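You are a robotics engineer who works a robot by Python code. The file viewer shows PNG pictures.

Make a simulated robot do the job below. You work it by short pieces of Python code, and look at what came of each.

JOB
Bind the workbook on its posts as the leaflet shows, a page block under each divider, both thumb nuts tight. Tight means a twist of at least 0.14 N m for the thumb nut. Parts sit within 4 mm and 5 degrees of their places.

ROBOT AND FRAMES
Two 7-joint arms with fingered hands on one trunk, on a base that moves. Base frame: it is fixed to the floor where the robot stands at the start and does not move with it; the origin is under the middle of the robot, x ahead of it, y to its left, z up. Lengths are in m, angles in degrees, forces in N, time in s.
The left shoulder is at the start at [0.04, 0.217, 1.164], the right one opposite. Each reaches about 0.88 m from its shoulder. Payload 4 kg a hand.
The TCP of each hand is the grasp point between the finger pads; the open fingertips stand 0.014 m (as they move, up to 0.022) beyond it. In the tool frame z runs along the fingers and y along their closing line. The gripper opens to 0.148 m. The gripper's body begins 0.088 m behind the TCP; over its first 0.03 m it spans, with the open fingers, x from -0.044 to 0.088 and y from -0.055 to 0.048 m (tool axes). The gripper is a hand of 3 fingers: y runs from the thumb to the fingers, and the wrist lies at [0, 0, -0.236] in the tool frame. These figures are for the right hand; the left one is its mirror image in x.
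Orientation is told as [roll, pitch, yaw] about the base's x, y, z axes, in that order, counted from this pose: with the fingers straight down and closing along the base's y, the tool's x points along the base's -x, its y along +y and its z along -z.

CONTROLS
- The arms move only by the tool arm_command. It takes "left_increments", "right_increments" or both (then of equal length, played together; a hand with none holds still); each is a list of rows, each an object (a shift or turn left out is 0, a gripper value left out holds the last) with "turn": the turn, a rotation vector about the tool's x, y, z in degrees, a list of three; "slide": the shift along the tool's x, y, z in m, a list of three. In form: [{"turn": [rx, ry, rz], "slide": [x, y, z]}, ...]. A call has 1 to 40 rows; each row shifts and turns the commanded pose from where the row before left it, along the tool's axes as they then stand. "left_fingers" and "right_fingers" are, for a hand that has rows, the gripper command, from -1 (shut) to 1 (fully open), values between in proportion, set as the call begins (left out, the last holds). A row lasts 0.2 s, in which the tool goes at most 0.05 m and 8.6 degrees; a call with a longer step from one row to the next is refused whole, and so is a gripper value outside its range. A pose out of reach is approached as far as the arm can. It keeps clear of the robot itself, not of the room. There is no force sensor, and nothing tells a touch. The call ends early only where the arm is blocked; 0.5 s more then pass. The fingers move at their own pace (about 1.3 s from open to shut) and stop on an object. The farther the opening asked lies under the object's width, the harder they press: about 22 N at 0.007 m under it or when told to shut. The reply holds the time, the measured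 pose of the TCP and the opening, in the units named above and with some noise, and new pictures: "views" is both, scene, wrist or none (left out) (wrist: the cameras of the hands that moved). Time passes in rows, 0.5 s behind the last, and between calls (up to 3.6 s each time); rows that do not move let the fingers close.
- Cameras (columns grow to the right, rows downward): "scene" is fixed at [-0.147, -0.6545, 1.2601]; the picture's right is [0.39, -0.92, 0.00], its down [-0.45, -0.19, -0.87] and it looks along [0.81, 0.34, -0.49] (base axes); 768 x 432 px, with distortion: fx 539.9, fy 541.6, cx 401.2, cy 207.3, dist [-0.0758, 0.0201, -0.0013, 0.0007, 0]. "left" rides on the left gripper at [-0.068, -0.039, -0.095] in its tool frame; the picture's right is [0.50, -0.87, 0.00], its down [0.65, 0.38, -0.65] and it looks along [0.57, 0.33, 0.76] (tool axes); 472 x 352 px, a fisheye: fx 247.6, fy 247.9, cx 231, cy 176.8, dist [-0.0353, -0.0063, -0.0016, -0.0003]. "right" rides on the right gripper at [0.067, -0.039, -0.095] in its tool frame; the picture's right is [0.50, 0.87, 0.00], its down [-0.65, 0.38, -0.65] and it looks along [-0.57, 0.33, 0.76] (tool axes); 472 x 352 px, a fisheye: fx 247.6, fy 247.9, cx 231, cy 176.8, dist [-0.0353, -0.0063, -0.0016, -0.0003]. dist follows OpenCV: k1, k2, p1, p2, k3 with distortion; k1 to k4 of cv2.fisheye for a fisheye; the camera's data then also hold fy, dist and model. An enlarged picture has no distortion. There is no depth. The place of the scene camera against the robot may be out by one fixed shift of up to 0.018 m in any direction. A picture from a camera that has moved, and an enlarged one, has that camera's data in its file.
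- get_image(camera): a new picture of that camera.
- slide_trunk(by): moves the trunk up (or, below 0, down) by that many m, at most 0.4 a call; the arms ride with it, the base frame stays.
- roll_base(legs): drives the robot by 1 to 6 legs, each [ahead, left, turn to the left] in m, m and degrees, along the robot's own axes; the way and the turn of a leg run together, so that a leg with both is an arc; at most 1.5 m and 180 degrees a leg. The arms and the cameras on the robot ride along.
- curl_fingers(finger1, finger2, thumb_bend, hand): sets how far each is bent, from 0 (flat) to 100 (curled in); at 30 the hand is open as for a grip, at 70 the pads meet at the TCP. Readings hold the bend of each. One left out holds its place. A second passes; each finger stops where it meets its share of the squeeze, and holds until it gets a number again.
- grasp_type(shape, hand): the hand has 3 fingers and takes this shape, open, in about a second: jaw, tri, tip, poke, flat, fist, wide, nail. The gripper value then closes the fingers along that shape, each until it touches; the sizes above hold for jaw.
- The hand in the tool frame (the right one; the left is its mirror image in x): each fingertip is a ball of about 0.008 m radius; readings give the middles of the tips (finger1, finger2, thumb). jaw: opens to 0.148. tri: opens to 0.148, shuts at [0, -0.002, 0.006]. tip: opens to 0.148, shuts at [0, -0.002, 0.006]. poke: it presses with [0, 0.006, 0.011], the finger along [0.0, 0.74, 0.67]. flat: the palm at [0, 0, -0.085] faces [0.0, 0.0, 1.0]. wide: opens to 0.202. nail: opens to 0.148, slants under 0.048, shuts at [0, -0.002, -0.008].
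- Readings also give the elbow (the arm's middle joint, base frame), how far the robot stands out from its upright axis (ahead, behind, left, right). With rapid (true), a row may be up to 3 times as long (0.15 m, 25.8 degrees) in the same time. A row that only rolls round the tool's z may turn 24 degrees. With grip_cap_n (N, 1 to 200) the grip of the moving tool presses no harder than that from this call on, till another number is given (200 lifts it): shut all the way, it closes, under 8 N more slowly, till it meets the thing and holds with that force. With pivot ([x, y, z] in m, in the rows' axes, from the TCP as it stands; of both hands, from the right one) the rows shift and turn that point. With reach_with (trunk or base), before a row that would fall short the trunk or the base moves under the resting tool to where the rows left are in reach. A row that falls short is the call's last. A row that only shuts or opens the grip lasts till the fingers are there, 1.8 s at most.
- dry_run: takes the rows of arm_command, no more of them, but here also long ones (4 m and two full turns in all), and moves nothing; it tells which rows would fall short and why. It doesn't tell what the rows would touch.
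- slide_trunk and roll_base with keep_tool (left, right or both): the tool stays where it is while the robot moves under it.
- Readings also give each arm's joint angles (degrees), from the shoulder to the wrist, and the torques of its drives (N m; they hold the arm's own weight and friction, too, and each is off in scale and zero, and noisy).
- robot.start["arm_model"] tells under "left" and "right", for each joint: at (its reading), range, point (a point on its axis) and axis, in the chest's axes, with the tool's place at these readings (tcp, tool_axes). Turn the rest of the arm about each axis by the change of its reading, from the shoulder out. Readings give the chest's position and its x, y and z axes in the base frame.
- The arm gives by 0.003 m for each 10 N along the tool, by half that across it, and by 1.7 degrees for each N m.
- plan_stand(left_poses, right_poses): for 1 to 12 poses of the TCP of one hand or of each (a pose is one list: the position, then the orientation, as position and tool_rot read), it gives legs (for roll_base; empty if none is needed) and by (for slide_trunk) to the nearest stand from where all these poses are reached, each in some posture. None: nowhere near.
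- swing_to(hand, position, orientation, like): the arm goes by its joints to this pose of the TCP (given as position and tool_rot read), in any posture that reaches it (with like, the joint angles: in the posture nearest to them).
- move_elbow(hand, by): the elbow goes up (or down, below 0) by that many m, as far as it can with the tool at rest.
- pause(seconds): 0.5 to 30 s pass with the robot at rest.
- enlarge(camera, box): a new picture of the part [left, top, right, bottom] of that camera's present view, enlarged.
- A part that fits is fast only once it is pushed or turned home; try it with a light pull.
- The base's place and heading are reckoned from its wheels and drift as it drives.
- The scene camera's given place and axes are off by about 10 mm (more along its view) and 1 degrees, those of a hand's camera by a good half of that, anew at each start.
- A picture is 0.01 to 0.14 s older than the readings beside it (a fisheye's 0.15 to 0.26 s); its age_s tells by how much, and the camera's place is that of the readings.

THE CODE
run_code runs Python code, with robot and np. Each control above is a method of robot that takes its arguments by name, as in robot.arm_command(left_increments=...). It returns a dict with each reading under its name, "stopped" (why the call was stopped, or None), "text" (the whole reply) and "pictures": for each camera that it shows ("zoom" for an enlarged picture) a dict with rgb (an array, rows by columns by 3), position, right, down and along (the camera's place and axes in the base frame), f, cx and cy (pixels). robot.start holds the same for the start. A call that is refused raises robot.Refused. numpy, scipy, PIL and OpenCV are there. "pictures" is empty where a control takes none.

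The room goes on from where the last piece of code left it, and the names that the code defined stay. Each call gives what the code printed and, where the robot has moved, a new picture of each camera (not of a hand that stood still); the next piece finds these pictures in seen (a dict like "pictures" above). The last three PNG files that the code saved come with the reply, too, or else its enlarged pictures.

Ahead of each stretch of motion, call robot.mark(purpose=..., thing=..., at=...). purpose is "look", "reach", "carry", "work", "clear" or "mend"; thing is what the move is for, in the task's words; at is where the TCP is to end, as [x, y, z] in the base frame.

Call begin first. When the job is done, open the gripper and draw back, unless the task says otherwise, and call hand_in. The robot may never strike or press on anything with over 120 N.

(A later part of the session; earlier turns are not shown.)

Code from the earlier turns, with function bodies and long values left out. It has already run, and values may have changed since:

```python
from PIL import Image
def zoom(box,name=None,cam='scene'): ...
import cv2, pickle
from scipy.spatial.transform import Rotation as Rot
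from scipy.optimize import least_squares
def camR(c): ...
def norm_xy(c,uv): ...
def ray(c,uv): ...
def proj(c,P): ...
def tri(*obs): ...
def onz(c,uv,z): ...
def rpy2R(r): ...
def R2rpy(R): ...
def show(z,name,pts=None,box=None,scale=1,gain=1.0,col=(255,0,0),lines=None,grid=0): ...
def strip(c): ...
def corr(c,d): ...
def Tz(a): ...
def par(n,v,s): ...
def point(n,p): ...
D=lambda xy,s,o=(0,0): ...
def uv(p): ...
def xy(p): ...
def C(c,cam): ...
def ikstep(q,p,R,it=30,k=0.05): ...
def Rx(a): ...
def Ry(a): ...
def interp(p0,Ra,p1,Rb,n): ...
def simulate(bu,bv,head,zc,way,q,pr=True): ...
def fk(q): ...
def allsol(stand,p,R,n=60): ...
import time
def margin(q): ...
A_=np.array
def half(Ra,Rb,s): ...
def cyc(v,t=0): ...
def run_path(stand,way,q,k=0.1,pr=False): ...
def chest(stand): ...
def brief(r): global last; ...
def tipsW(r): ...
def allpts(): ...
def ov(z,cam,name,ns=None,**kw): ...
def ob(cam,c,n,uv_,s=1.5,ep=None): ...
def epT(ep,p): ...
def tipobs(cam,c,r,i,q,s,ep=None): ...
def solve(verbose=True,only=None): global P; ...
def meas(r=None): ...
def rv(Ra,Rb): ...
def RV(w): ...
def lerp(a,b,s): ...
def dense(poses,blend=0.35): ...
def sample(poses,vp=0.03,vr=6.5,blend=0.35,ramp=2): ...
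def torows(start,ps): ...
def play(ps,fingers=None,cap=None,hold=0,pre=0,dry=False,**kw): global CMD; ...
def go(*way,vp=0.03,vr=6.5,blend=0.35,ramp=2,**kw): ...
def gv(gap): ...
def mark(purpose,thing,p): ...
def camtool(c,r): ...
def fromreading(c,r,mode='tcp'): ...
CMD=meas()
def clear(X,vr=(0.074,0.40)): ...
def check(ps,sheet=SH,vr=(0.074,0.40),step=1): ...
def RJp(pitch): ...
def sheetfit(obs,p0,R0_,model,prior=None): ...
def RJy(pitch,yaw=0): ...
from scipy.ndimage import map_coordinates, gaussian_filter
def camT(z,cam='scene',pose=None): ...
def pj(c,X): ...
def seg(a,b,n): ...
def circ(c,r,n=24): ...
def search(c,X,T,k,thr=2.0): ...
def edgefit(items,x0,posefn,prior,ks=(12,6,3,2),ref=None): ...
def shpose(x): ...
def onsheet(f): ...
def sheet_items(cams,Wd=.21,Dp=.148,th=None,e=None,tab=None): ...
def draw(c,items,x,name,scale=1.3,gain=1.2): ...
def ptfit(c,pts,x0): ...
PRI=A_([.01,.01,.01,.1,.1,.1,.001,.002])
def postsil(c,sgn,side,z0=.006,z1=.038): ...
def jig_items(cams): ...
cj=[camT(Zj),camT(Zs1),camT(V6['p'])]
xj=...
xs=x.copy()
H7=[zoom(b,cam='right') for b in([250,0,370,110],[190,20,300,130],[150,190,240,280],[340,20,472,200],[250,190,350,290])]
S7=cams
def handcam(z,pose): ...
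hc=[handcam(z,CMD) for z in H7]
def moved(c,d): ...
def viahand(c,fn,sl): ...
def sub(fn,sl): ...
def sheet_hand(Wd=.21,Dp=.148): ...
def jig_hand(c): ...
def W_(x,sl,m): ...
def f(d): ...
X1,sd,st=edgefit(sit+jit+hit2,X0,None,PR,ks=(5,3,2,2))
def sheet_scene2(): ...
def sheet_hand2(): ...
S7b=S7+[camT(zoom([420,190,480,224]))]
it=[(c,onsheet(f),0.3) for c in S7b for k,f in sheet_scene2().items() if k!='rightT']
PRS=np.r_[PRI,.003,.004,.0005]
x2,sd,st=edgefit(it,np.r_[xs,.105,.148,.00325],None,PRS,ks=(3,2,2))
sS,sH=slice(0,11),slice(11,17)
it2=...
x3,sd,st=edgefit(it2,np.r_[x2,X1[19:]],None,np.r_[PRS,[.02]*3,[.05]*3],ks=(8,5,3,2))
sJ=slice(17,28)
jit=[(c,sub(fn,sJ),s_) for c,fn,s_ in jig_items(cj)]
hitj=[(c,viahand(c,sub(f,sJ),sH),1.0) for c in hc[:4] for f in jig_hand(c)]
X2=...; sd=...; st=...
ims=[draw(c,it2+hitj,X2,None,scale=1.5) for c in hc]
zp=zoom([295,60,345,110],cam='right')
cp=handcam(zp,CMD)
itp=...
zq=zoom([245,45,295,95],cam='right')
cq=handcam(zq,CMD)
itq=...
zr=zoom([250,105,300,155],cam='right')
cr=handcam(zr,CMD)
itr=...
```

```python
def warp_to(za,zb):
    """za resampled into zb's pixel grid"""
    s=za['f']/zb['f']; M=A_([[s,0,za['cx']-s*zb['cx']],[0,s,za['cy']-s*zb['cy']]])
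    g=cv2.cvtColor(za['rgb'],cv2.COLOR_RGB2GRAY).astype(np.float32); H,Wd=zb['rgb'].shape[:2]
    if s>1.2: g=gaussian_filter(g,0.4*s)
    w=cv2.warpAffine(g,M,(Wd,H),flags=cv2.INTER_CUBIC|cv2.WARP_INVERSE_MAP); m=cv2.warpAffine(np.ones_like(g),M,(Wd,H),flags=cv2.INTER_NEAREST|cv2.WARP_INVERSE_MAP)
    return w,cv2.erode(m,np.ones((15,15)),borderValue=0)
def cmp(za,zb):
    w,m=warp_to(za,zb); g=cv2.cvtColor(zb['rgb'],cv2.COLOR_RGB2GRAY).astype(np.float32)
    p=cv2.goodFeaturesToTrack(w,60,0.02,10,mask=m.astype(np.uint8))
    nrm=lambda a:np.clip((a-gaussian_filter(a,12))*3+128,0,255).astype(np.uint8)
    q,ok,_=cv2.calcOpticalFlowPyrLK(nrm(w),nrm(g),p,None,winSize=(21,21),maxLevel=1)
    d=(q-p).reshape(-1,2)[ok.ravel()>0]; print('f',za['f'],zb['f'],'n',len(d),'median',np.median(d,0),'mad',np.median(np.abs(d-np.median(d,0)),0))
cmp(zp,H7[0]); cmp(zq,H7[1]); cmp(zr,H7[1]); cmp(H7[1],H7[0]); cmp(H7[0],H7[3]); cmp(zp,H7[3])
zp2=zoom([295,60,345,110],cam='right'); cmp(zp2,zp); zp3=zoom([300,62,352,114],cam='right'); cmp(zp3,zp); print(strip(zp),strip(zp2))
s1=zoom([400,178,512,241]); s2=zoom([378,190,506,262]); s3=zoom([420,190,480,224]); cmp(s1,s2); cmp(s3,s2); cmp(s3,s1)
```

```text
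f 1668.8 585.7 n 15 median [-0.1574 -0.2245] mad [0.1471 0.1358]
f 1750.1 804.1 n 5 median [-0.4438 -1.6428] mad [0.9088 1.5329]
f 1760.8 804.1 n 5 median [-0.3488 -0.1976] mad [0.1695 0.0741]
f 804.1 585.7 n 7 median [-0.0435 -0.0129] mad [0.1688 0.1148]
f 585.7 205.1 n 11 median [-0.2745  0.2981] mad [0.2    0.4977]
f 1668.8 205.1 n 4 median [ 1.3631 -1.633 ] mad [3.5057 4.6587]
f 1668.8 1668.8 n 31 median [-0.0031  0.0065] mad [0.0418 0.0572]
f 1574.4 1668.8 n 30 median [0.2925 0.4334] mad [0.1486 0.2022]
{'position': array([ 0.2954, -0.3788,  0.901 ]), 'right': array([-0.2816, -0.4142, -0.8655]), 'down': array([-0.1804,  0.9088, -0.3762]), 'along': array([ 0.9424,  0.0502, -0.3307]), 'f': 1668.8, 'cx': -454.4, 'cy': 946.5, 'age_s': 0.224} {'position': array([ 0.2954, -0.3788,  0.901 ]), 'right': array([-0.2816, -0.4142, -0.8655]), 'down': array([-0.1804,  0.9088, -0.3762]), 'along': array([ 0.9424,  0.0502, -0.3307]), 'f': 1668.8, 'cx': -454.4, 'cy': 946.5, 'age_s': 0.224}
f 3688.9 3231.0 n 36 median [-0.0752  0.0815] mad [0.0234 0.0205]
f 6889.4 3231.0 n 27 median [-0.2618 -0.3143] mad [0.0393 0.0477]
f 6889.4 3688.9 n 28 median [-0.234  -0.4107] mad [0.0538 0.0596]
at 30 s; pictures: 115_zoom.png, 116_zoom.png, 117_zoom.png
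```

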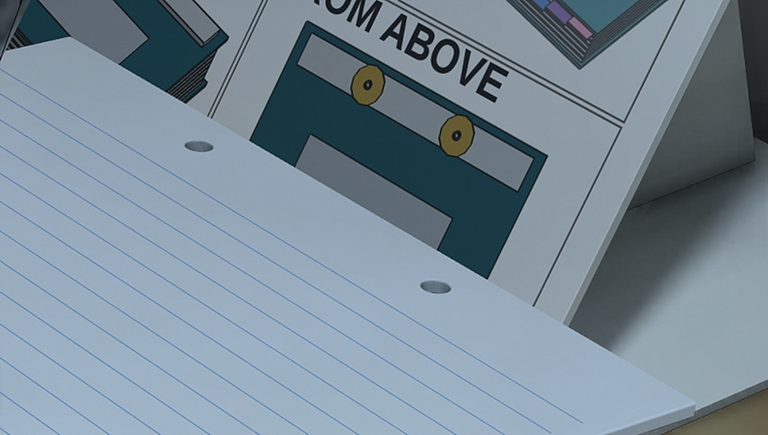

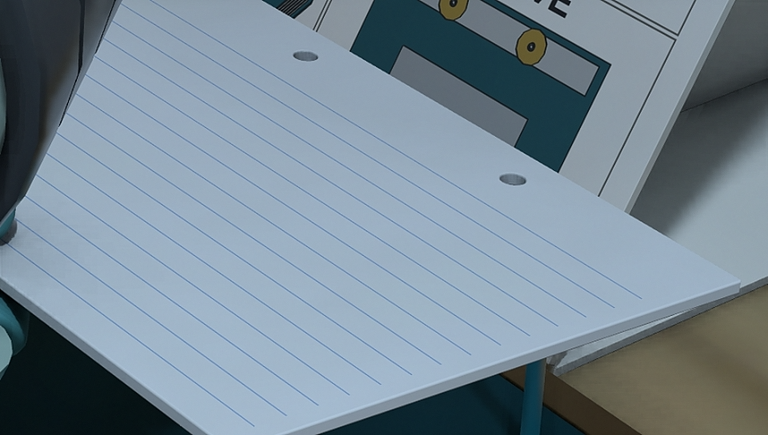

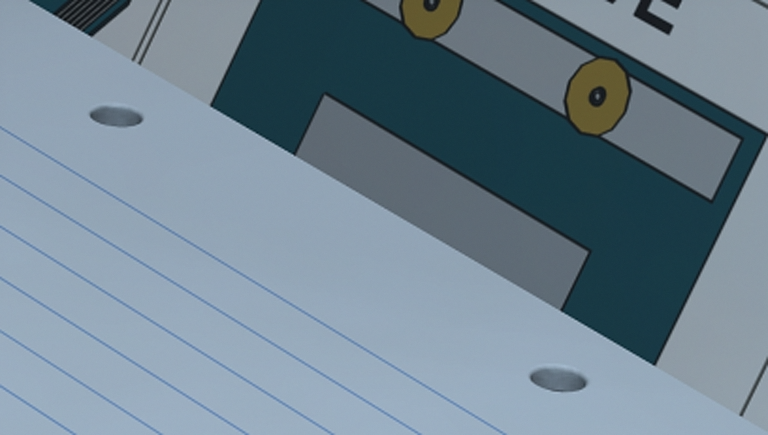

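```python
_camT=camT
def camT(z,cam='scene',pose=None):
    c=_camT(z,cam,pose); c['cx']-=0.5; c['cy']-=0.5; return c
for c in S7b+cj+hc+[cp,cq,cr]: c['cx']-=0.5; c['cy']-=0.5
it=[(c,onsheet(f),0.3) for c in S7b for k,f in sheet_scene2().items() if k!='rightT']
it2=[(c,sub(fn,sS),s_) for c,fn,s_ in it]+[(c,viahand(c,sub(onsheet(f),sS),sH),0.5) for c in hc[:4] for f in sheet_hand2().values()]
jit=[(c,sub(fn,sJ),s_) for c,fn,s_ in jig_items(cj)]
def flangeB(x):
    X,T=circ([0,-.04,0.0004],x[9],40); return X,T
hp=[(cp,viahand(cp,sub(onsheet(f),sJ),sH),0.5) for f in[postsil(cp,-1,1,.009,.02),postsil(cp,-1,-1,.009,.02),flangeB]]+[(cr,viahand(cr,sub(onsheet(f),sJ),sH),0.5) for f in[postsil(cr,1,1,.011,.018),postsil(cr,1,-1,.012,.017)]]
hj=[(c,viahand(c,sub(onsheet(f),sJ),sH),1.5) for c in(hc[0],hc[3]) for f in[lambda x:seg([x[6]-.004,-x[8],0],[-x[7]+.004,-x[8],0],80),lambda x:seg([-x[7],-x[8]+.004,0],[-x[7],-.07,0],30)]]
for nm,items in(('posts only',it2+jit+hp),('with rim',it2+jit+hp+hj)):
    x0=np.r_[x3,xj]; ref=x0.copy(); ref[8:10]=[.105,.148]
    PR=np.r_[PRI,.0001,.0005,.0005,[.02]*3,[.05]*3,[.01,.01,.01,.03,.03,.03,.003,.003,.003,.001,.0005]]
    X2,sd,st=edgefit(items,x0,None,PR,ks=(12,8,5,4,3),ref=ref)
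    print(nm,'sheet',X2[:3],np.degrees(X2[3:6]),X2[6:11]*1000); print('jig',X2[17:20],np.degrees(X2[20:23]),X2[23:]*1000); print('cam',X2[11:14],np.degrees(X2[14:17])); print('rel',X2[17:20]-X2[:3])
    print([s for s in st if s[0]>0])
    if nm=='posts only': Xa=X2.copy()
ims=[draw(c,it2+hp+hj,Xa,None,scale=1.5,gain=1.5) for c in(cp,cr,hc[0],hc[3])]
Image.fromarray(np.hstack(ims[:2])).save('a.png'); Image.fromarray(np.hstack(ims[2:4])).save('b.png')
```

```text
posts only sheet [ 0.6838 -0.1001  0.8533] [-1.1397  4.7457  0.2446] [  2.856   12.374  104.9445 149.0734   3.1547]
jig [ 0.6881 -0.1094  0.7788] [ 0.076  -0.026   0.1662] [ 16.6482 141.0288 108.8905   4.8835   2.3795]
cam [ 0.0016  0.007  -0.0041] [ 0.0473  0.09   -0.2966]
rel [ 0.0043 -0.0094 -0.0745]
[(64, -0.12, 0.12), (8, 0.04, 0.05), (4, -0.65, 0.65), (38, 0.06, 0.16), (37, 0.06, 0.15), (28, -0.03, 0.06), (54, 0.02, 0.06), (36, -0.01, 0.02), (39, -0.03, 0.1), (44, 0.1, 0.1), (34, 0.32, 0.43), (28, 0.02, 0.23), (37, 0.03, 0.03), (38, 0.03, 0.05), (41, -0.06, 0.09), (54, -0.03, 0.08), (18, -0.1, 0.17), (24, -0.04, 0.04), (40, -0.02, 0.04), (61, 0.1, 0.14), (50, -0.06, 0.08), (55, -0.02, 0.23), (75, 0.0, 0.07), (80, 0.0, 0.07), (57, 0.07, 0.1), (59, 0.08, 0.1), (23, 0.34, 0.42), (22, 0.33, 0.41), (23, 0.03, 0.07), (19, 0.07, 0.14), (23, 0.0, 0.08), (22, 0.06, 0.08), (67, -0.18, 0.18), (12, 0.1, 0.1), (20, 0.02, 0.36), (22, -0.06, 0.35), (24, -0.01, 0.06), (21, -0.12, 0.36), (24, -0.03, 0.08), (24, 0.01, 0.12), (25, 0.56, 0.56), (20, -0.2, 0.52), (22, 0.1, 0.11), (20, -0.2, 0.26), (9, -0.0, 0.09), (7, 0.02, 0.12), (18, 0.02, 0.24), (20, 0.04, 0.12), (1, 3.11, 3.11), (19, -0.32, 0.4), (17, 0.16, 0.27)]
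with rim sheet [ 0.6842 -0.0997  0.853 ] [-1.0932  4.7618  0.3029] [  2.8651  12.4037 104.8451 149.2331   3.1461]
jig [ 0.6887 -0.1088  0.7782] [ 0.2395 -0.0403  0.2355] [ 16.7842 141.1085 108.6073   4.9128   2.3797]
cam [ 0.0023  0.0066 -0.0047] [ 0.1552  0.0562 -0.0963]
rel [ 0.0045 -0.0091 -0.0748]
[(66, -0.11, 0.11), (7, -0.02, 0.04), (4, -0.4, 0.4), (38, 0.06, 0.18), (38, 0.02, 0.18), (28, -0.04, 0.06), (58, 0.04, 0.09), (36, 0.01, 0.02), (39, -0.04, 0.12), (42, 0.12, 0.12), (29, 0.28, 0.45), (36, 0.18, 0.38), (37, -0.02, 0.02), (38, -0.06, 0.06), (39, -0.08, 0.13), (50, -0.13, 0.14), (20, -0.18, 0.23), (21, 0.07, 0.1), (40, -0.02, 0.03), (66, 0.08, 0.11), (48, -0.08, 0.1), (57, -0.0, 0.26), (72, 0.02, 0.08), (80, -0.03, 0.03), (60, -0.06, 0.12), (56, 0.15, 0.19), (20, 0.42, 0.63), (22, 0.19, 0.34), (21, -0.02, 0.06), (20, 0.09, 0.2), (23, -0.01, 0.08), (21, 0.08, 0.16), (64, -0.09, 0.16), (12, 0.0, 0.05), (19, 0.06, 0.33), (22, -0.14, 0.23), (22, -0.04, 0.06), (23, 0.03, 0.46), (22, -0.01, 0.08), (22, 0.05, 0.16), (16, 0.91, 0.91), (21, 0.08, 0.43), (22, 0.11, 0.14), (17, -0.33, 0.33), (8, 0.16, 0.16), (7, 0.0, 0.02), (18, -0.0, 0.18), (18, -0.09, 0.16), (5, -2.28, 2.34), (16, -0.22, 0.29), (16, 0.31, 0.39), (9, -3.85, 3.85), (47, -2.32, 2.32), (17, 4.19, 4.19)]
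at 30 s; pictures: a.png, b.png
```

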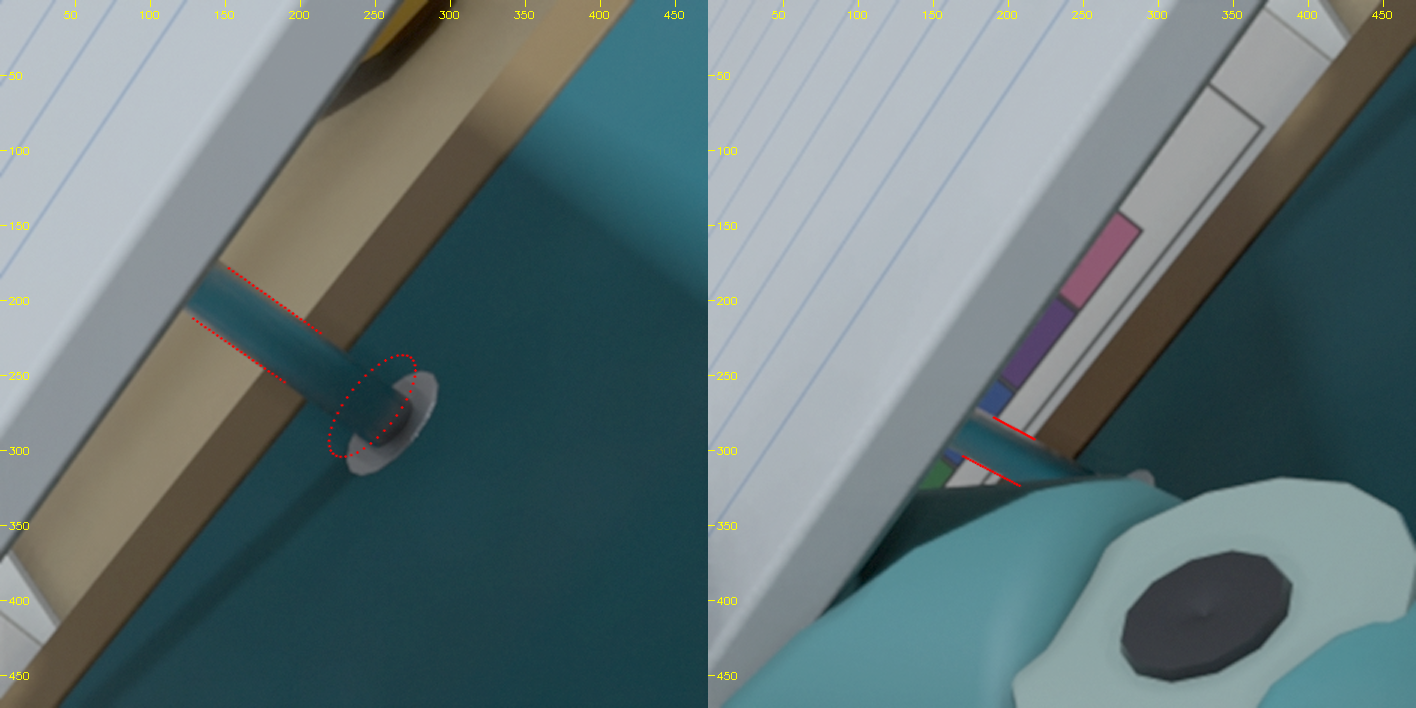

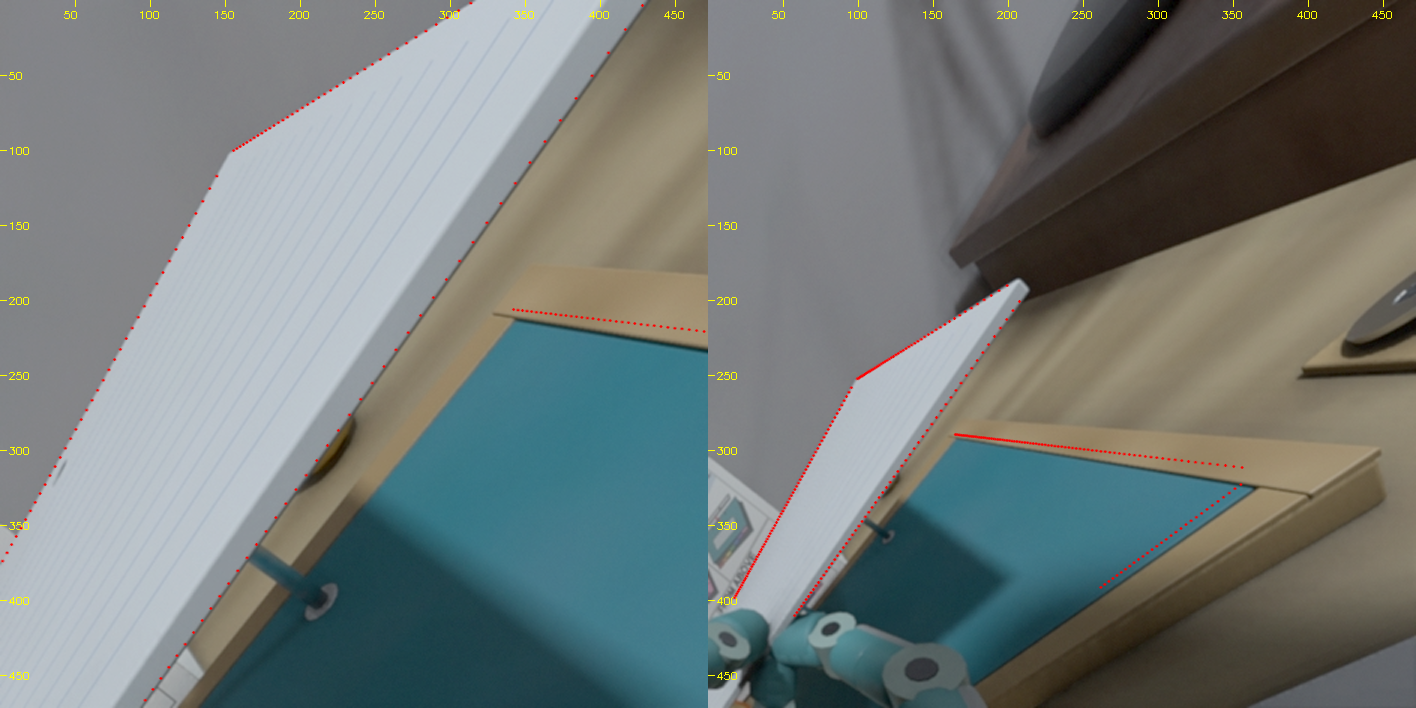

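```python
r=robot.pause(seconds=0.5); brief(r)
S8=[camT(zoom(b)) for b in([400,178,512,241],[378,212,506,284])]
hc=[handcam(zoom(b,cam='right'),CMD) for b in([250,0,370,110],[190,20,300,130],[150,190,240,280],[340,20,472,200])]
cp=handcam(zoom([295,60,345,110],cam='right'),CMD); cr=handcam(zoom([250,105,300,155],cam='right'),CMD)
it=[(c,onsheet(f),0.3) for c in S8 for k,f in sheet_scene2().items() if k!='rightT']
it2=[(c,sub(fn,sS),s_) for c,fn,s_ in it]+[(c,viahand(c,sub(onsheet(f),sS),sH),0.5) for c in hc[:4] for f in sheet_hand2().values()]
hp=[(cp,viahand(cp,sub(onsheet(f),sJ),sH),0.5) for f in[postsil(cp,-1,1,.009,.02),postsil(cp,-1,-1,.009,.02),flangeB]]+[(cr,viahand(cr,sub(onsheet(f),sJ),sH),0.5) for f in[postsil(cr,1,1,.011,.018),postsil(cr,1,-1,.012,.017)]]
hj=[(c,viahand(c,sub(onsheet(f),sJ),sH),1.5) for c in(hc[0],hc[3]) for f in[lambda x:seg([x[6]-.004,-x[8],0],[-x[7]+.004,-x[8],0],80),lambda x:seg([-x[7],-x[8]+.004,0],[-x[7],-.07,0],30)]]
for nm,items in(('posts only',it2+jit+hp),('with rim',it2+jit+hp+hj)):
    x0=Xa.copy(); ref=x0.copy(); ref[8:10]=[.105,.148]
    X2,sd,st=edgefit(items,x0,None,PR,ks=(12,8,5,4,3),ref=ref)
    print(nm,'sheet',X2[:3],np.degrees(X2[3:6]),X2[6:11]*1000); print('jig',X2[17:20],np.degrees(X2[20:23]),X2[23:]*1000); print('cam',X2[11:14],np.degrees(X2[14:17])); print('rel',X2[17:20]-X2[:3])
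    print([s for s in st if s[0]>0])
ims=[draw(c,it2+hp+hj,X2,None,scale=1.5,gain=1.5) for c in(cp,cr,hc[0],hc[3])]
Image.fromarray(np.hstack(ims[:2])).save('a.png'); Image.fromarray(np.hstack(ims[2:4])).save('b.png')
```

```text
t 30.9 stopped None uvz [ 0.5453 -0.1055  0.8617] z-axis [ 0.999 -0.037 -0.005] x-axis [-0.037 -0.999  0.002] gap 0.0103 
  q [-3.0, 48.1, -74.8, 100.2, 12.0, -158.4, 21.6] tau [1.39, 11.57, 1.9, 3.39, -0.7, -0.76, -0.11] chest [0.0407, -0.0105, 1.3212]
posts only sheet [ 0.683  -0.1008  0.8536] [-1.2348  4.711   0.2116] [  2.8986  12.3144 104.7476 148.4031   3.1538]
jig [ 0.6884 -0.1091  0.7784] [0.1366 0.0128 0.1936] [ 16.7994 141.0739 108.8336   4.9601   2.3629]
cam [ 0.0019  0.0058 -0.004 ] [ 0.0332  0.1004 -0.0999]
rel [ 0.0054 -0.0083 -0.0752]
[(69, -0.0, 0.07), (8, -0.14, 0.14), (3, -0.17, 0.17), (38, 0.14, 0.16), (40, 0.05, 0.13), (28, 0.05, 0.07), (58, 0.04, 0.12), (36, 0.02, 0.03), (38, -0.02, 0.12), (37, -0.06, 0.06), (37, -0.12, 0.12), (42, -0.07, 0.11), (51, -0.2, 0.2), (18, -0.11, 0.19), (23, 0.08, 0.08), (40, 0.02, 0.04), (66, 0.05, 0.1), (50, -0.11, 0.12), (58, -0.01, 0.29), (76, -0.01, 0.06), (80, -0.0, 0.05), (60, 0.04, 0.08), (59, 0.01, 0.11), (22, 0.4, 0.49), (23, 0.23, 0.31), (23, 0.01, 0.09), (20, 0.06, 0.18), (23, 0.01, 0.08), (22, 0.03, 0.09), (65, -0.19, 0.2), (12, -0.05, 0.05), (21, 0.1, 0.42), (22, 0.0, 0.21), (23, 0.0, 0.04), (24, -0.02, 0.46), (23, 0.01, 0.08), (23, -0.02, 0.13), (26, 0.67, 0.67), (19, -0.01, 0.13), (22, 0.18, 0.18), (19, -0.4, 0.43), (9, 0.11, 0.11), (7, -0.12, 0.12), (21, -0.13, 0.13), (22, 0.04, 0.06), (32, -0.1, 0.13), (18, -0.14, 0.16), (16, 0.21, 0.25)]
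with rim sheet [ 0.683  -0.1009  0.8536] [-1.2428  4.6995  0.1967] [  2.9288  12.3116 104.7248 148.3233   3.1541]
jig [ 0.6883 -0.1091  0.7784] [0.1345 0.0278 0.194 ] [ 16.8236 141.0608 108.8359   4.96     2.3649]
cam [ 0.0017  0.006  -0.004 ] [ 0.0028  0.0945 -0.1617]
rel [ 0.0054 -0.0083 -0.0752]
[(69, 0.0, 0.08), (8, -0.2, 0.2), (3, -0.16, 0.16), (37, 0.13, 0.16), (39, 0.04, 0.14), (28, 0.04, 0.09), (58, 0.03, 0.12), (36, 0.02, 0.03), (37, -0.01, 0.12), (37, -0.08, 0.08), (38, -0.08, 0.08), (42, -0.07, 0.11), (48, -0.19, 0.19), (17, -0.09, 0.19), (24, 0.04, 0.05), (40, 0.01, 0.03), (65, 0.04, 0.09), (48, -0.1, 0.12), (55, -0.04, 0.3), (74, -0.01, 0.06), (80, 0.02, 0.05), (59, 0.03, 0.08), (60, 0.01, 0.09), (22, 0.39, 0.51), (23, 0.22, 0.3), (23, -0.0, 0.08), (20, 0.07, 0.21), (21, 0.01, 0.07), (22, 0.05, 0.11), (61, -0.18, 0.18), (12, -0.07, 0.07), (21, 0.14, 0.45), (22, 0.01, 0.22), (23, -0.0, 0.05), (24, -0.01, 0.47), (23, 0.02, 0.08), (21, -0.01, 0.14), (24, 0.62, 0.62), (21, -0.01, 0.14), (22, 0.16, 0.16), (20, -0.39, 0.4), (8, 0.17, 0.17), (8, -0.1, 0.13), (21, -0.14, 0.14), (23, 0.04, 0.07), (30, -0.11, 0.12), (17, -0.08, 0.13), (14, 0.16, 0.41), (32, -0.24, 0.24), (78, 0.14, 0.14), (23, -0.57, 0.57)]
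at 31 s; pictures: scene, a.png, b.png
```

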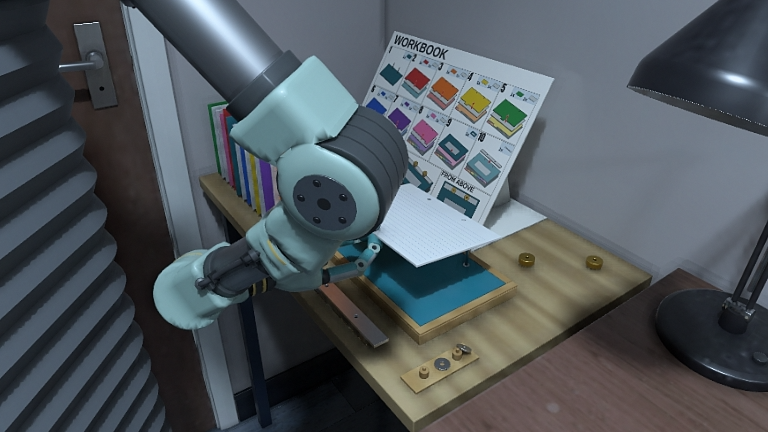

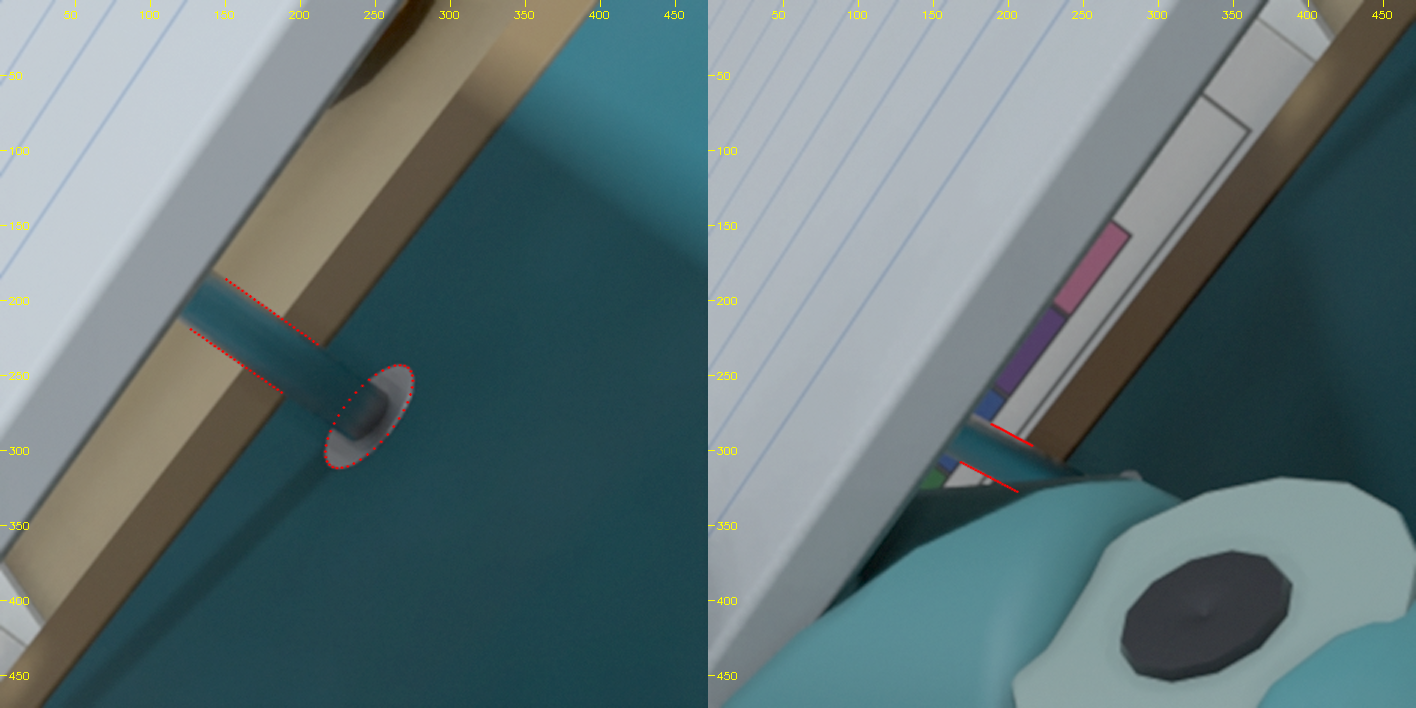

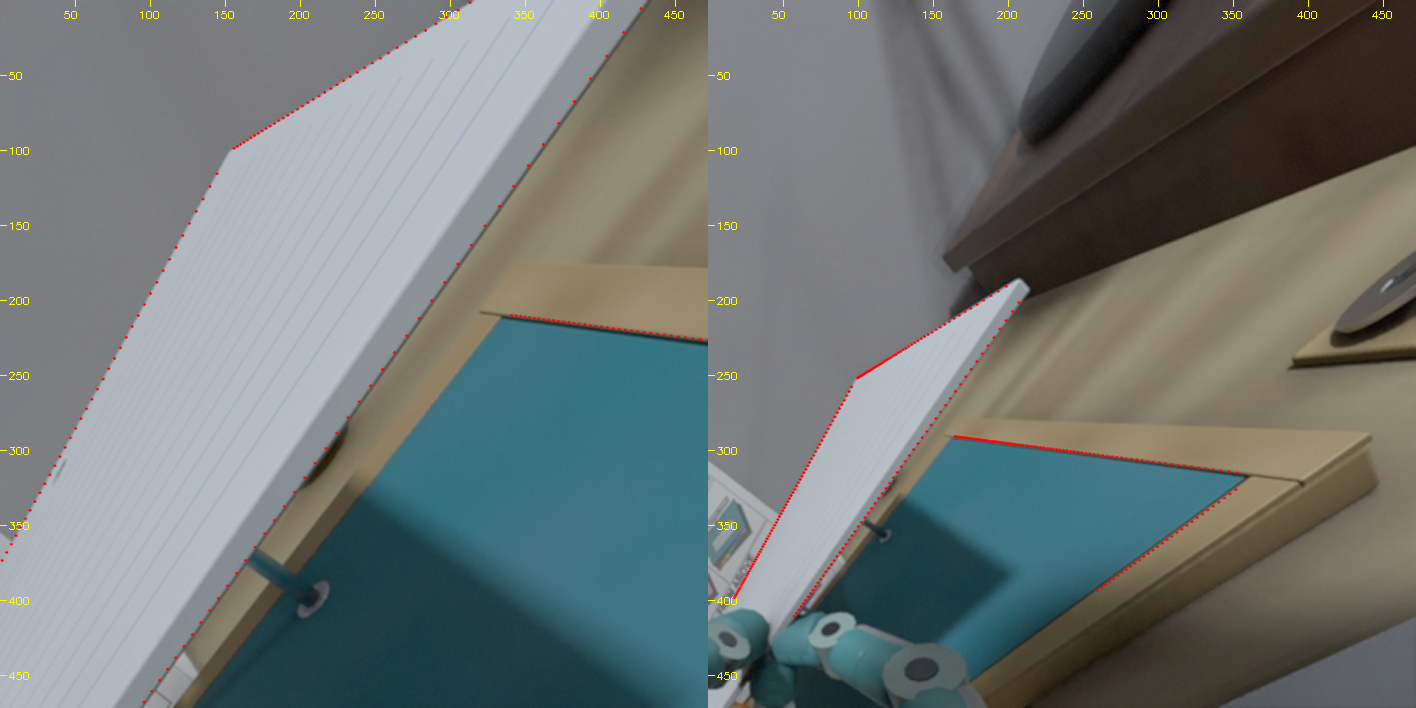

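```python
XJ=X2[17:].copy(); HOFF=X2[11:17].copy()
def applyd(c,d):
    o=dict(c); o['o']=c['o']+d[:3]; o['R']=RV(d[3:6])@c['R']; return o
def gray(c): 
    g=cv2.cvtColor(c['rgb'],cv2.COLOR_RGB2GRAY).astype(np.float32); g=np.log(g+8); return g
def nrm(g): 
    h=g-gaussian_filter(g,8); return np.clip(h*140+128,0,255).astype(np.uint8)
def Kc(c): return A_([[c['f'],0,c['cx']],[0,c['f'],c['cy']],[0,0,1]])
def rays(c,p): 
    d=np.c_[(p-[c['cx'],c['cy']])/c['f'],np.ones(len(p))]@c['R'].T; return d/np.linalg.norm(d,axis=1)[:,None]
def onplane(c,p,pl): d=rays(c,p); return c['o']+d*((pl[1]-pl[0]@c['o'])/(d@pl[0]))[:,None]
def planeH(ca,cb,pl):
    """pixel in ca -> pixel in cb"""
    n,dd=pl; return Kc(cb)@cb['R'].T@(np.eye(3)+np.outer(ca['o']-cb['o'],n)/(dd-n@ca['o']))@ca['R']@np.linalg.inv(Kc(ca))
def track(ca,cb,p,pl,win=21,lev=2):
    """find pixels p of ca in cb"""
    Hm=planeH(ca,cb,pl); H_,W__=ca['rgb'].shape[:2]
    w=cv2.warpPerspective(gray(cb),Hm,(W__,H_),flags=cv2.INTER_CUBIC|cv2.WARP_INVERSE_MAP,borderMode=cv2.BORDER_REPLICATE)
    q,ok,err=cv2.calcOpticalFlowPyrLK(nrm(gray(ca)),nrm(w),p.astype(np.float32).reshape(-1,1,2),None,winSize=(win,win),maxLevel=lev,criteria=(3,50,0.005))
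    q=q.reshape(-1,2); qb=cv2.perspectiveTransform(q.reshape(-1,1,2).astype(float),Hm).reshape(-1,2); Hb,Wb=cb['rgb'].shape[:2]
    ok=(ok.ravel()>0)&(qb[:,0]>12)&(qb[:,1]>12)&(qb[:,0]<Wb-12)&(qb[:,1]<Hb-12)
    return qb,ok,err.ravel(),q-p
LBOX=[100,20,245,165]
LREF=applyd(handcam(zoom(LBOX,cam='right'),CMD),HOFF)
sL=camT(zoom([395,40,560,185]))
n0=A_([1,0,-0.536]); n0/=np.linalg.norm(n0); PL=(n0,n0@[0.744,0,0.760])
p=cv2.goodFeaturesToTrack(nrm(gray(LREF)),300,0.04,9).reshape(-1,2)
X=onplane(LREF,p,PL); ok0=(X[:,1]>-0.095)&(X[:,1]<0.09)&(X[:,2]>0.86)&(X[:,2]<1.0)&(p.min(1)>14)&(p.max(1)<458); p=p[ok0]
for i in range(4):
    qb,ok,err,fl=track(LREF,sL,p,PL,lev=3 if i<2 else 1)
    def f(a):
        n=A_([1,a[0],a[1]]); n/=np.linalg.norm(n); return (pj(sL,onplane(LREF,p[ok],(n,n@[a[2],0,.9])))-qb[ok]).ravel()
    s=least_squares(f,[0,-.536,.82],loss='cauchy',f_scale=1,x_scale=[.01,.01,.001]); n=A_([1,s.x[0],s.x[1]]); n/=np.linalg.norm(n); PL=(n,n@[s.x[2],0,.9])
    e=s.fun.reshape(-1,2); print(s.x,len(e),np.median(e,0),np.median(np.abs(e),0))
good=np.zeros(len(p),bool); good[np.where(ok)[0][np.linalg.norm(e,axis=1)<1.5]]=True
LP=p[good]; LX=onplane(LREF,LP,PL); print(len(LP),LX.min(0),LX.max(0))
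show(LREF['rgb'],'a.png',LP,scale=1.5);
```

```text
[ 0.0131 -0.5782  0.8128] 101 [ 0.0021 -0.0392] [0.181  0.1985]
[ 0.0142 -0.5781  0.8127] 101 [-0.0791 -0.0889] [0.2051 0.2106]
[ 0.0143 -0.5784  0.8127] 101 [-0.0644 -0.0787] [0.2168 0.2072]
[ 0.013  -0.5783  0.8127] 101 [-0.0756 -0.0844] [0.2258 0.2297]
97 [ 0.7897 -0.0946  0.8612] [0.8686 0.0855 0.9961]
at 31 s; pictures: a.png
```

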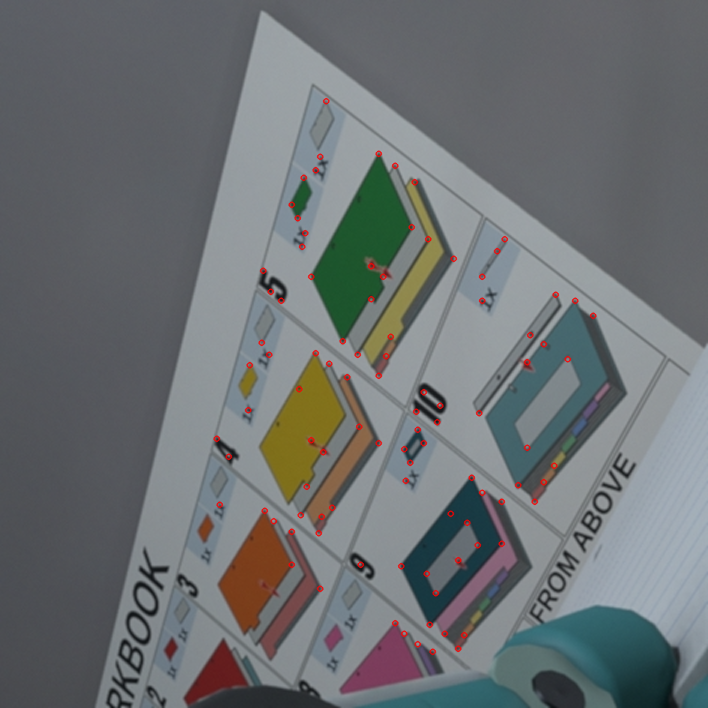

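```python
def edgefit2(items,x0,prior,ref,ks,extra=None):
    x=A_(x0,float)
    for k in ks:
        act=[i for i in items if k<=i[3]]
        M=[search(c,*fn(x),max(2,int(k*min(1,c.get('ks',1))))) for c,fn,s,_ in act]
        def res(x):
            return np.concatenate([(((pj(c,fn(x)[0])-q)*n).sum(1)/s)[ok] for (c,fn,s,_),(q,n,ok) in zip(act,M)]+[(x-ref)/prior]+([extra(x)] if extra else []))
        sol=least_squares(res,x,x_scale=np.minimum(prior,.01),loss='cauchy',f_scale=max(1.5,k/2),max_nfev=30); x=sol.x
    st=[]
    for (c,fn,s,_),(q,n,ok) in zip(act,M):
        e=((pj(c,fn(x)[0])-q)*n).sum(1)[ok]
        if len(e)>3: st.append('%d:%.2f'%(len(e),np.median(np.abs(e))))
    return x,np.sqrt(np.diag(np.linalg.inv(sol.jac.T@sol.jac))),st
def locate(pose):
    """hand camera offset from the leaflet"""
    cl=handcam(zoom(LBOX,cam='right'),pose); d=HOFF.copy()
    for i in range(3):
        qb,ok,err,fl=track(LREF,applyd(cl,d),LP,PL,lev=3 if i==0 else 1)
        f=lambda d:np.r_[((pj(applyd(cl,d),LX[ok])-qb[ok])/0.2).ravel(),(d-HOFF)/A_([.002]*3+[.004]*3)]
        s=least_squares(f,d,loss='cauchy',f_scale=1.5,x_scale=.001); d=s.x
    e=np.linalg.norm(pj(applyd(cl,d),LX[ok])-qb[ok],axis=1); g=e<0.8
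    return d,(lambda d:((pj(applyd(cl,d),LX[ok][g])-qb[ok][g])/0.3).ravel()),(int(g.sum()),round(float(np.median(e)),2))
DIM={'block':[.00293,.01231,.10473,.14832,.00316]}
def inhand(x,pose,d):
    p,R=shpose(x); Rh=RV(d[3:])@pose[1]; return Rh.T@(p-pose[0]-d[:3]),Rh.T@R
IH={'block':inhand(X2,CMD,HOFF)}
def measure(kind='block',ih=None,dimsig=None,skip=(),big=24,pic=True,sboxes=([400,182,512,245],[378,216,506,288]),hboxes=([250,0,370,110],[190,20,300,130],[150,190,240,280],[340,20,472,200]),hand_edges=None,scene_edges=None):
    global MS
    d,lf,ls=locate(CMD)
    Sc=[camT(zoom(b)) for b in sboxes]; Hc=[handcam(zoom(b,cam='right'),CMD) for b in hboxes]
    for c in Hc: c['ks']=c['f']/1000
    t,Rr=ih or IH[kind]; Rh=RV(d[3:])@CMD[1]
    x0=np.r_[CMD[0]+d[:3]+Rh@t,Rot.from_matrix(Rh@Rr).as_euler('xyz'),DIM[kind],d]; ref=x0.copy(); ref[11:]=HOFF
    pr=np.r_[[.01]*3,[.1]*3,dimsig if dimsig is not None else [2e-5]*5,[.002]*3,[.004]*3]
    items=[(c,sub(onsheet(f),sS),0.3,6 if k[0]=='h' else 99) for c in Sc for k,f in (scene_edges or sheet_scene2()).items() if k!='rightT' and k not in skip]
    items+=[(c,viahand(c,sub(onsheet(f),sS),sH),0.5,99) for c in Hc for k,f in (hand_edges or sheet_hand2()).items() if 'H'+k not in skip]
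    x,sd,st=edgefit2(items,x0,pr,ref,[k for k in(24,16,10,6,4,3,2) if k<=big],lambda x:lf(x[sH]))
    p,R=shpose(x); mid=p-R[:,2]*x[6]/2
    eA=mid+R[:,1]*.04; eB=mid-R[:,1]*.04
    print('sheet',np.round(p,4),'rpy',np.round(np.degrees(x[3:6]),2),'sd',np.round(sd[:3]*1000,2),'dims',np.round(x[6:11]*1000,2))
    print('hole-post mm A',np.round(1000*(eA-TIPA),2),'B',np.round(1000*(eB-TIPB),2),'| cam',np.round(1000*x[11:14],1),np.round(np.degrees(x[14:]),2),'leaf',ls); print(' '.join(st))
    MS=dict(x=x,mid=mid,R=R,ih=inhand(x,CMD,x[11:]),Sc=Sc,Hc=Hc,items=items,pose=CMD)
    if pic:
        it3=[i[:3] for i in items]
        Image.fromarray(np.vstack([draw(c,it3,x,None,scale=1) for c in Sc])).save('a.png')
        ims=[draw(c,it3,x,None,scale=1) for c in Hc]; Image.fromarray(np.vstack([np.hstack(ims[:2]),np.hstack(ims[2:4])])).save('b.png')
    return MS
pJ,RJm=shpose(XJ); TIPM=pJ+RJm@[0,0,.053]; TIPA=TIPM+RJm[:,1]*.04; TIPB=TIPM-RJm[:,1]*.04; JYAW=np.degrees(XJ[5])
def holepose(ms,dz,pitch=0,off=(0,0)):
    """hand pose that puts the holes' middle over the posts, dz above their tips, with extra pitch about the holes"""
    p0,R0_=ms['pose']; y=ms['R'][:,1]; dyaw=JYAW-np.degrees(np.arctan2(-y[0],y[1]))
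    Rd=Ry(pitch)@Tz(dyaw); tgt=TIPM+RJm@[0,0,dz]+[off[0],off[1],0]
    return tgt+Rd@(p0+HOFF[:3]-ms['mid'])-HOFF[:3],Rd@R0_
t0=time.time(); ms=measure(big=6,pic=False); print(time.time()-t0)
tp=holepose(ms,0.0055); print(tp[0]-CMD[0])
r=go(tp,vp=0.006,hold=2)
ms=measure(big=10)
```

```text
sheet [ 0.6829 -0.101   0.8537] rpy [-1.25  4.72  0.2 ] sd [0.05 0.05 0.04] dims [  2.95  12.31 104.73 148.33   3.15]
hole-post mm A [-5.67  8.26 19.87] B [-5.52  8.28 21.8 ] | cam [ 1.6  5.9 -3.8] [ 0.    0.13 -0.15] leaf (97, 0.01)
69:0.05 7:0.26 9:0.62 39:0.14 38:0.09 23:0.09 59:0.11 36:0.03 34:0.11 38:0.02 38:0.06 42:0.09 57:0.11 13:0.13 24:0.04 40:0.04 59:0.10 45:0.10 55:0.20
5.05135440826416
[ 0.0056 -0.008  -0.0153]
t 32.6 stopped None uvz [ 0.5506 -0.1147  0.8456] z-axis [ 0.999 -0.037 -0.005] x-axis [-0.037 -0.999  0.002] gap 0.0103 
  q [-6.2, 46.8, -70.1, 95.8, 1.0, -147.0, 13.8] tau [0.94, 10.3, 1.12, 3.06, -0.59, -0.76, 0.04] chest [0.0407, -0.0105, 1.3211]
  rows 8 meas-cmd mm [-2.   0.3 -1.1] deg [-0.09  0.3   0.21]
sheet [ 0.6885 -0.1099  0.8379] rpy [-1.33  4.76  0.2 ] sd [0.05 0.05 0.04] dims [  2.94  12.3  104.72 148.31   3.14]
hole-post mm A [-0.03 -0.72  4.02] B [ 0.14 -0.69  6.06] | cam [ 1.9  4.5 -4.2] [-0.02  0.11  0.05] leaf (97, 0.03)
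66:0.04 13:0.16 35:0.18 39:0.13 36:0.06 57:0.08 36:0.04 38:0.12 35:0.16 33:0.14 34:0.25 48:0.36 16:0.14 23:0.08 38:0.10 65:0.06 45:0.16 57:0.53
at 33 s; pictures: scene, right, a.png, b.png
```

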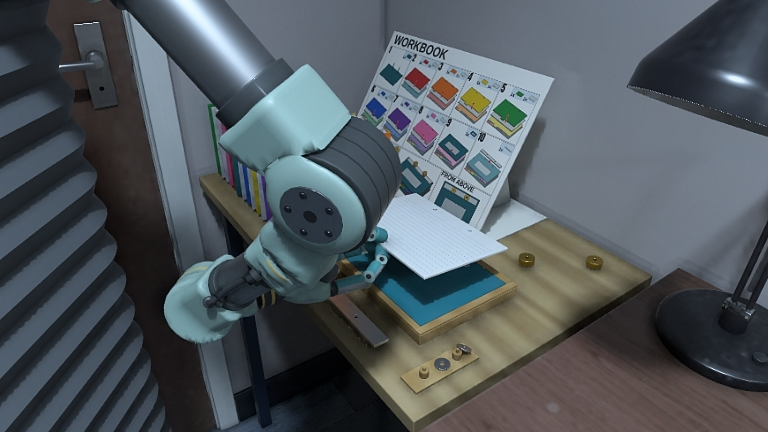

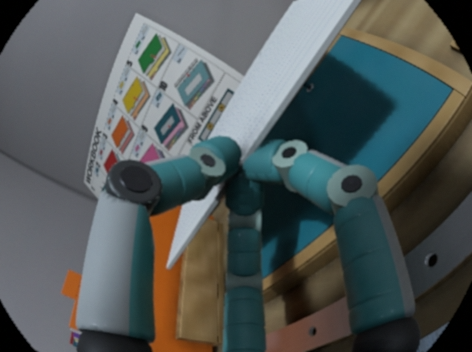

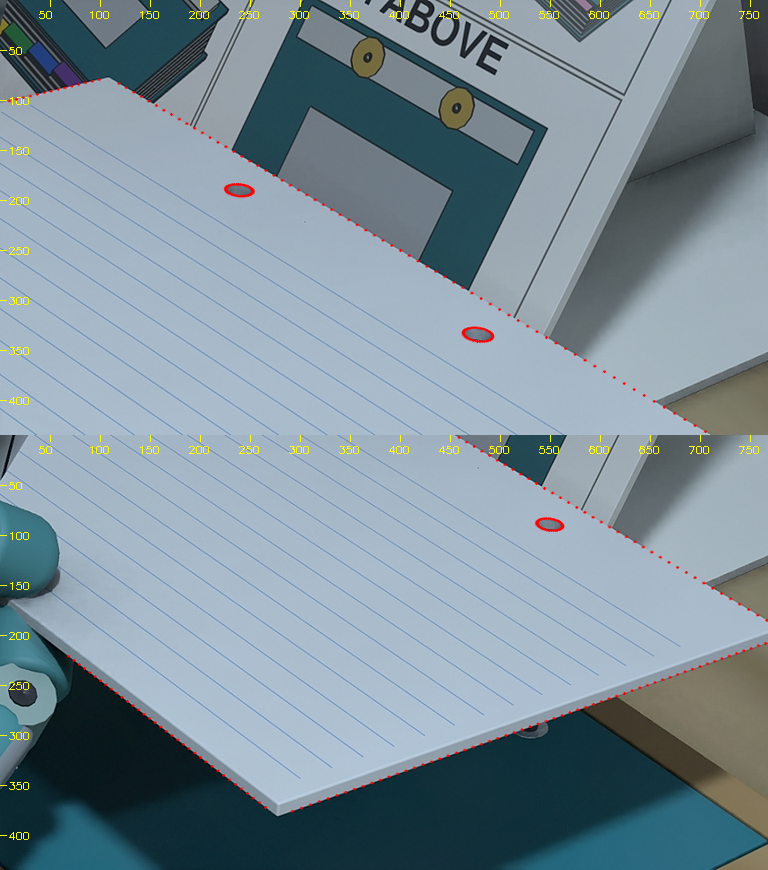

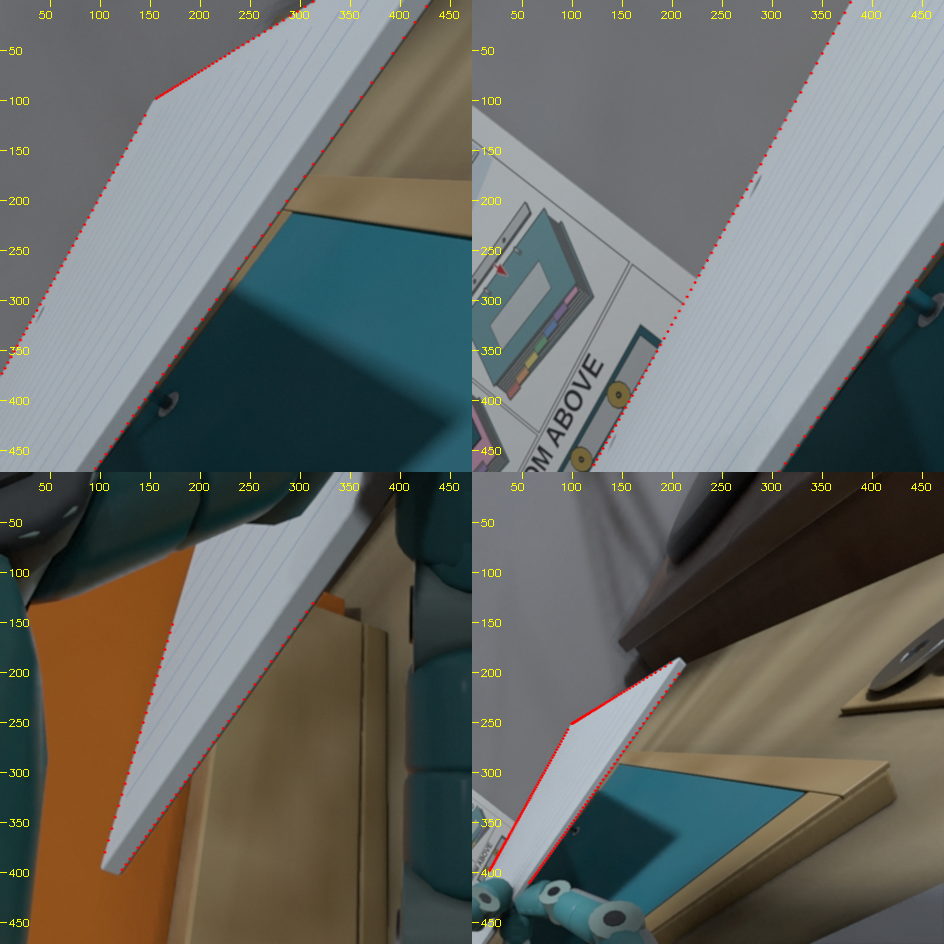

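```python
ms0=ms
r=go(holepose(ms0,0.003),holepose(ms0,-0.008),vp=0.003,blend=0.2,hold=2,ramp=1)
ms=measure(big=10,skip=('hA','hB'))
```

```text
t 34.3 stopped None uvz [ 0.5527 -0.1132  0.8345] z-axis [ 0.999 -0.038 -0.005] x-axis [-0.038 -0.999  0.   ] gap 0.0103 
  q [-5.4, 45.4, -70.9, 92.5, 0.4, -145.4, 14.3] tau [0.61, 10.08, 1.71, 2.61, -0.7, -0.82, -0.06] chest [0.0406, -0.0105, 1.3211]
  rows 8 meas-cmd mm [0.2 0.8 0.9] deg [0.01 0.3  0.22]
sheet [ 0.689  -0.1086  0.8257] rpy [-1.31  4.72  0.09] sd [0.05 0.05 0.04] dims [  2.96  12.31 104.73 148.31   3.16]
hole-post mm A [ 0.5   0.67 -8.17] B [ 0.51  0.69 -6.16] | cam [ 2.3  5.2 -3.4] [0.01 0.12 0.1 ] leaf (97, 0.02)
60:0.05 13:0.03 45:0.04 55:0.09 36:0.01 38:0.06 38:0.09 38:0.40 47:0.18 19:0.10 24:0.03 40:0.04 62:0.09 50:0.09 50:0.59
at 34 s; pictures: scene, right, a.png, b.png
```

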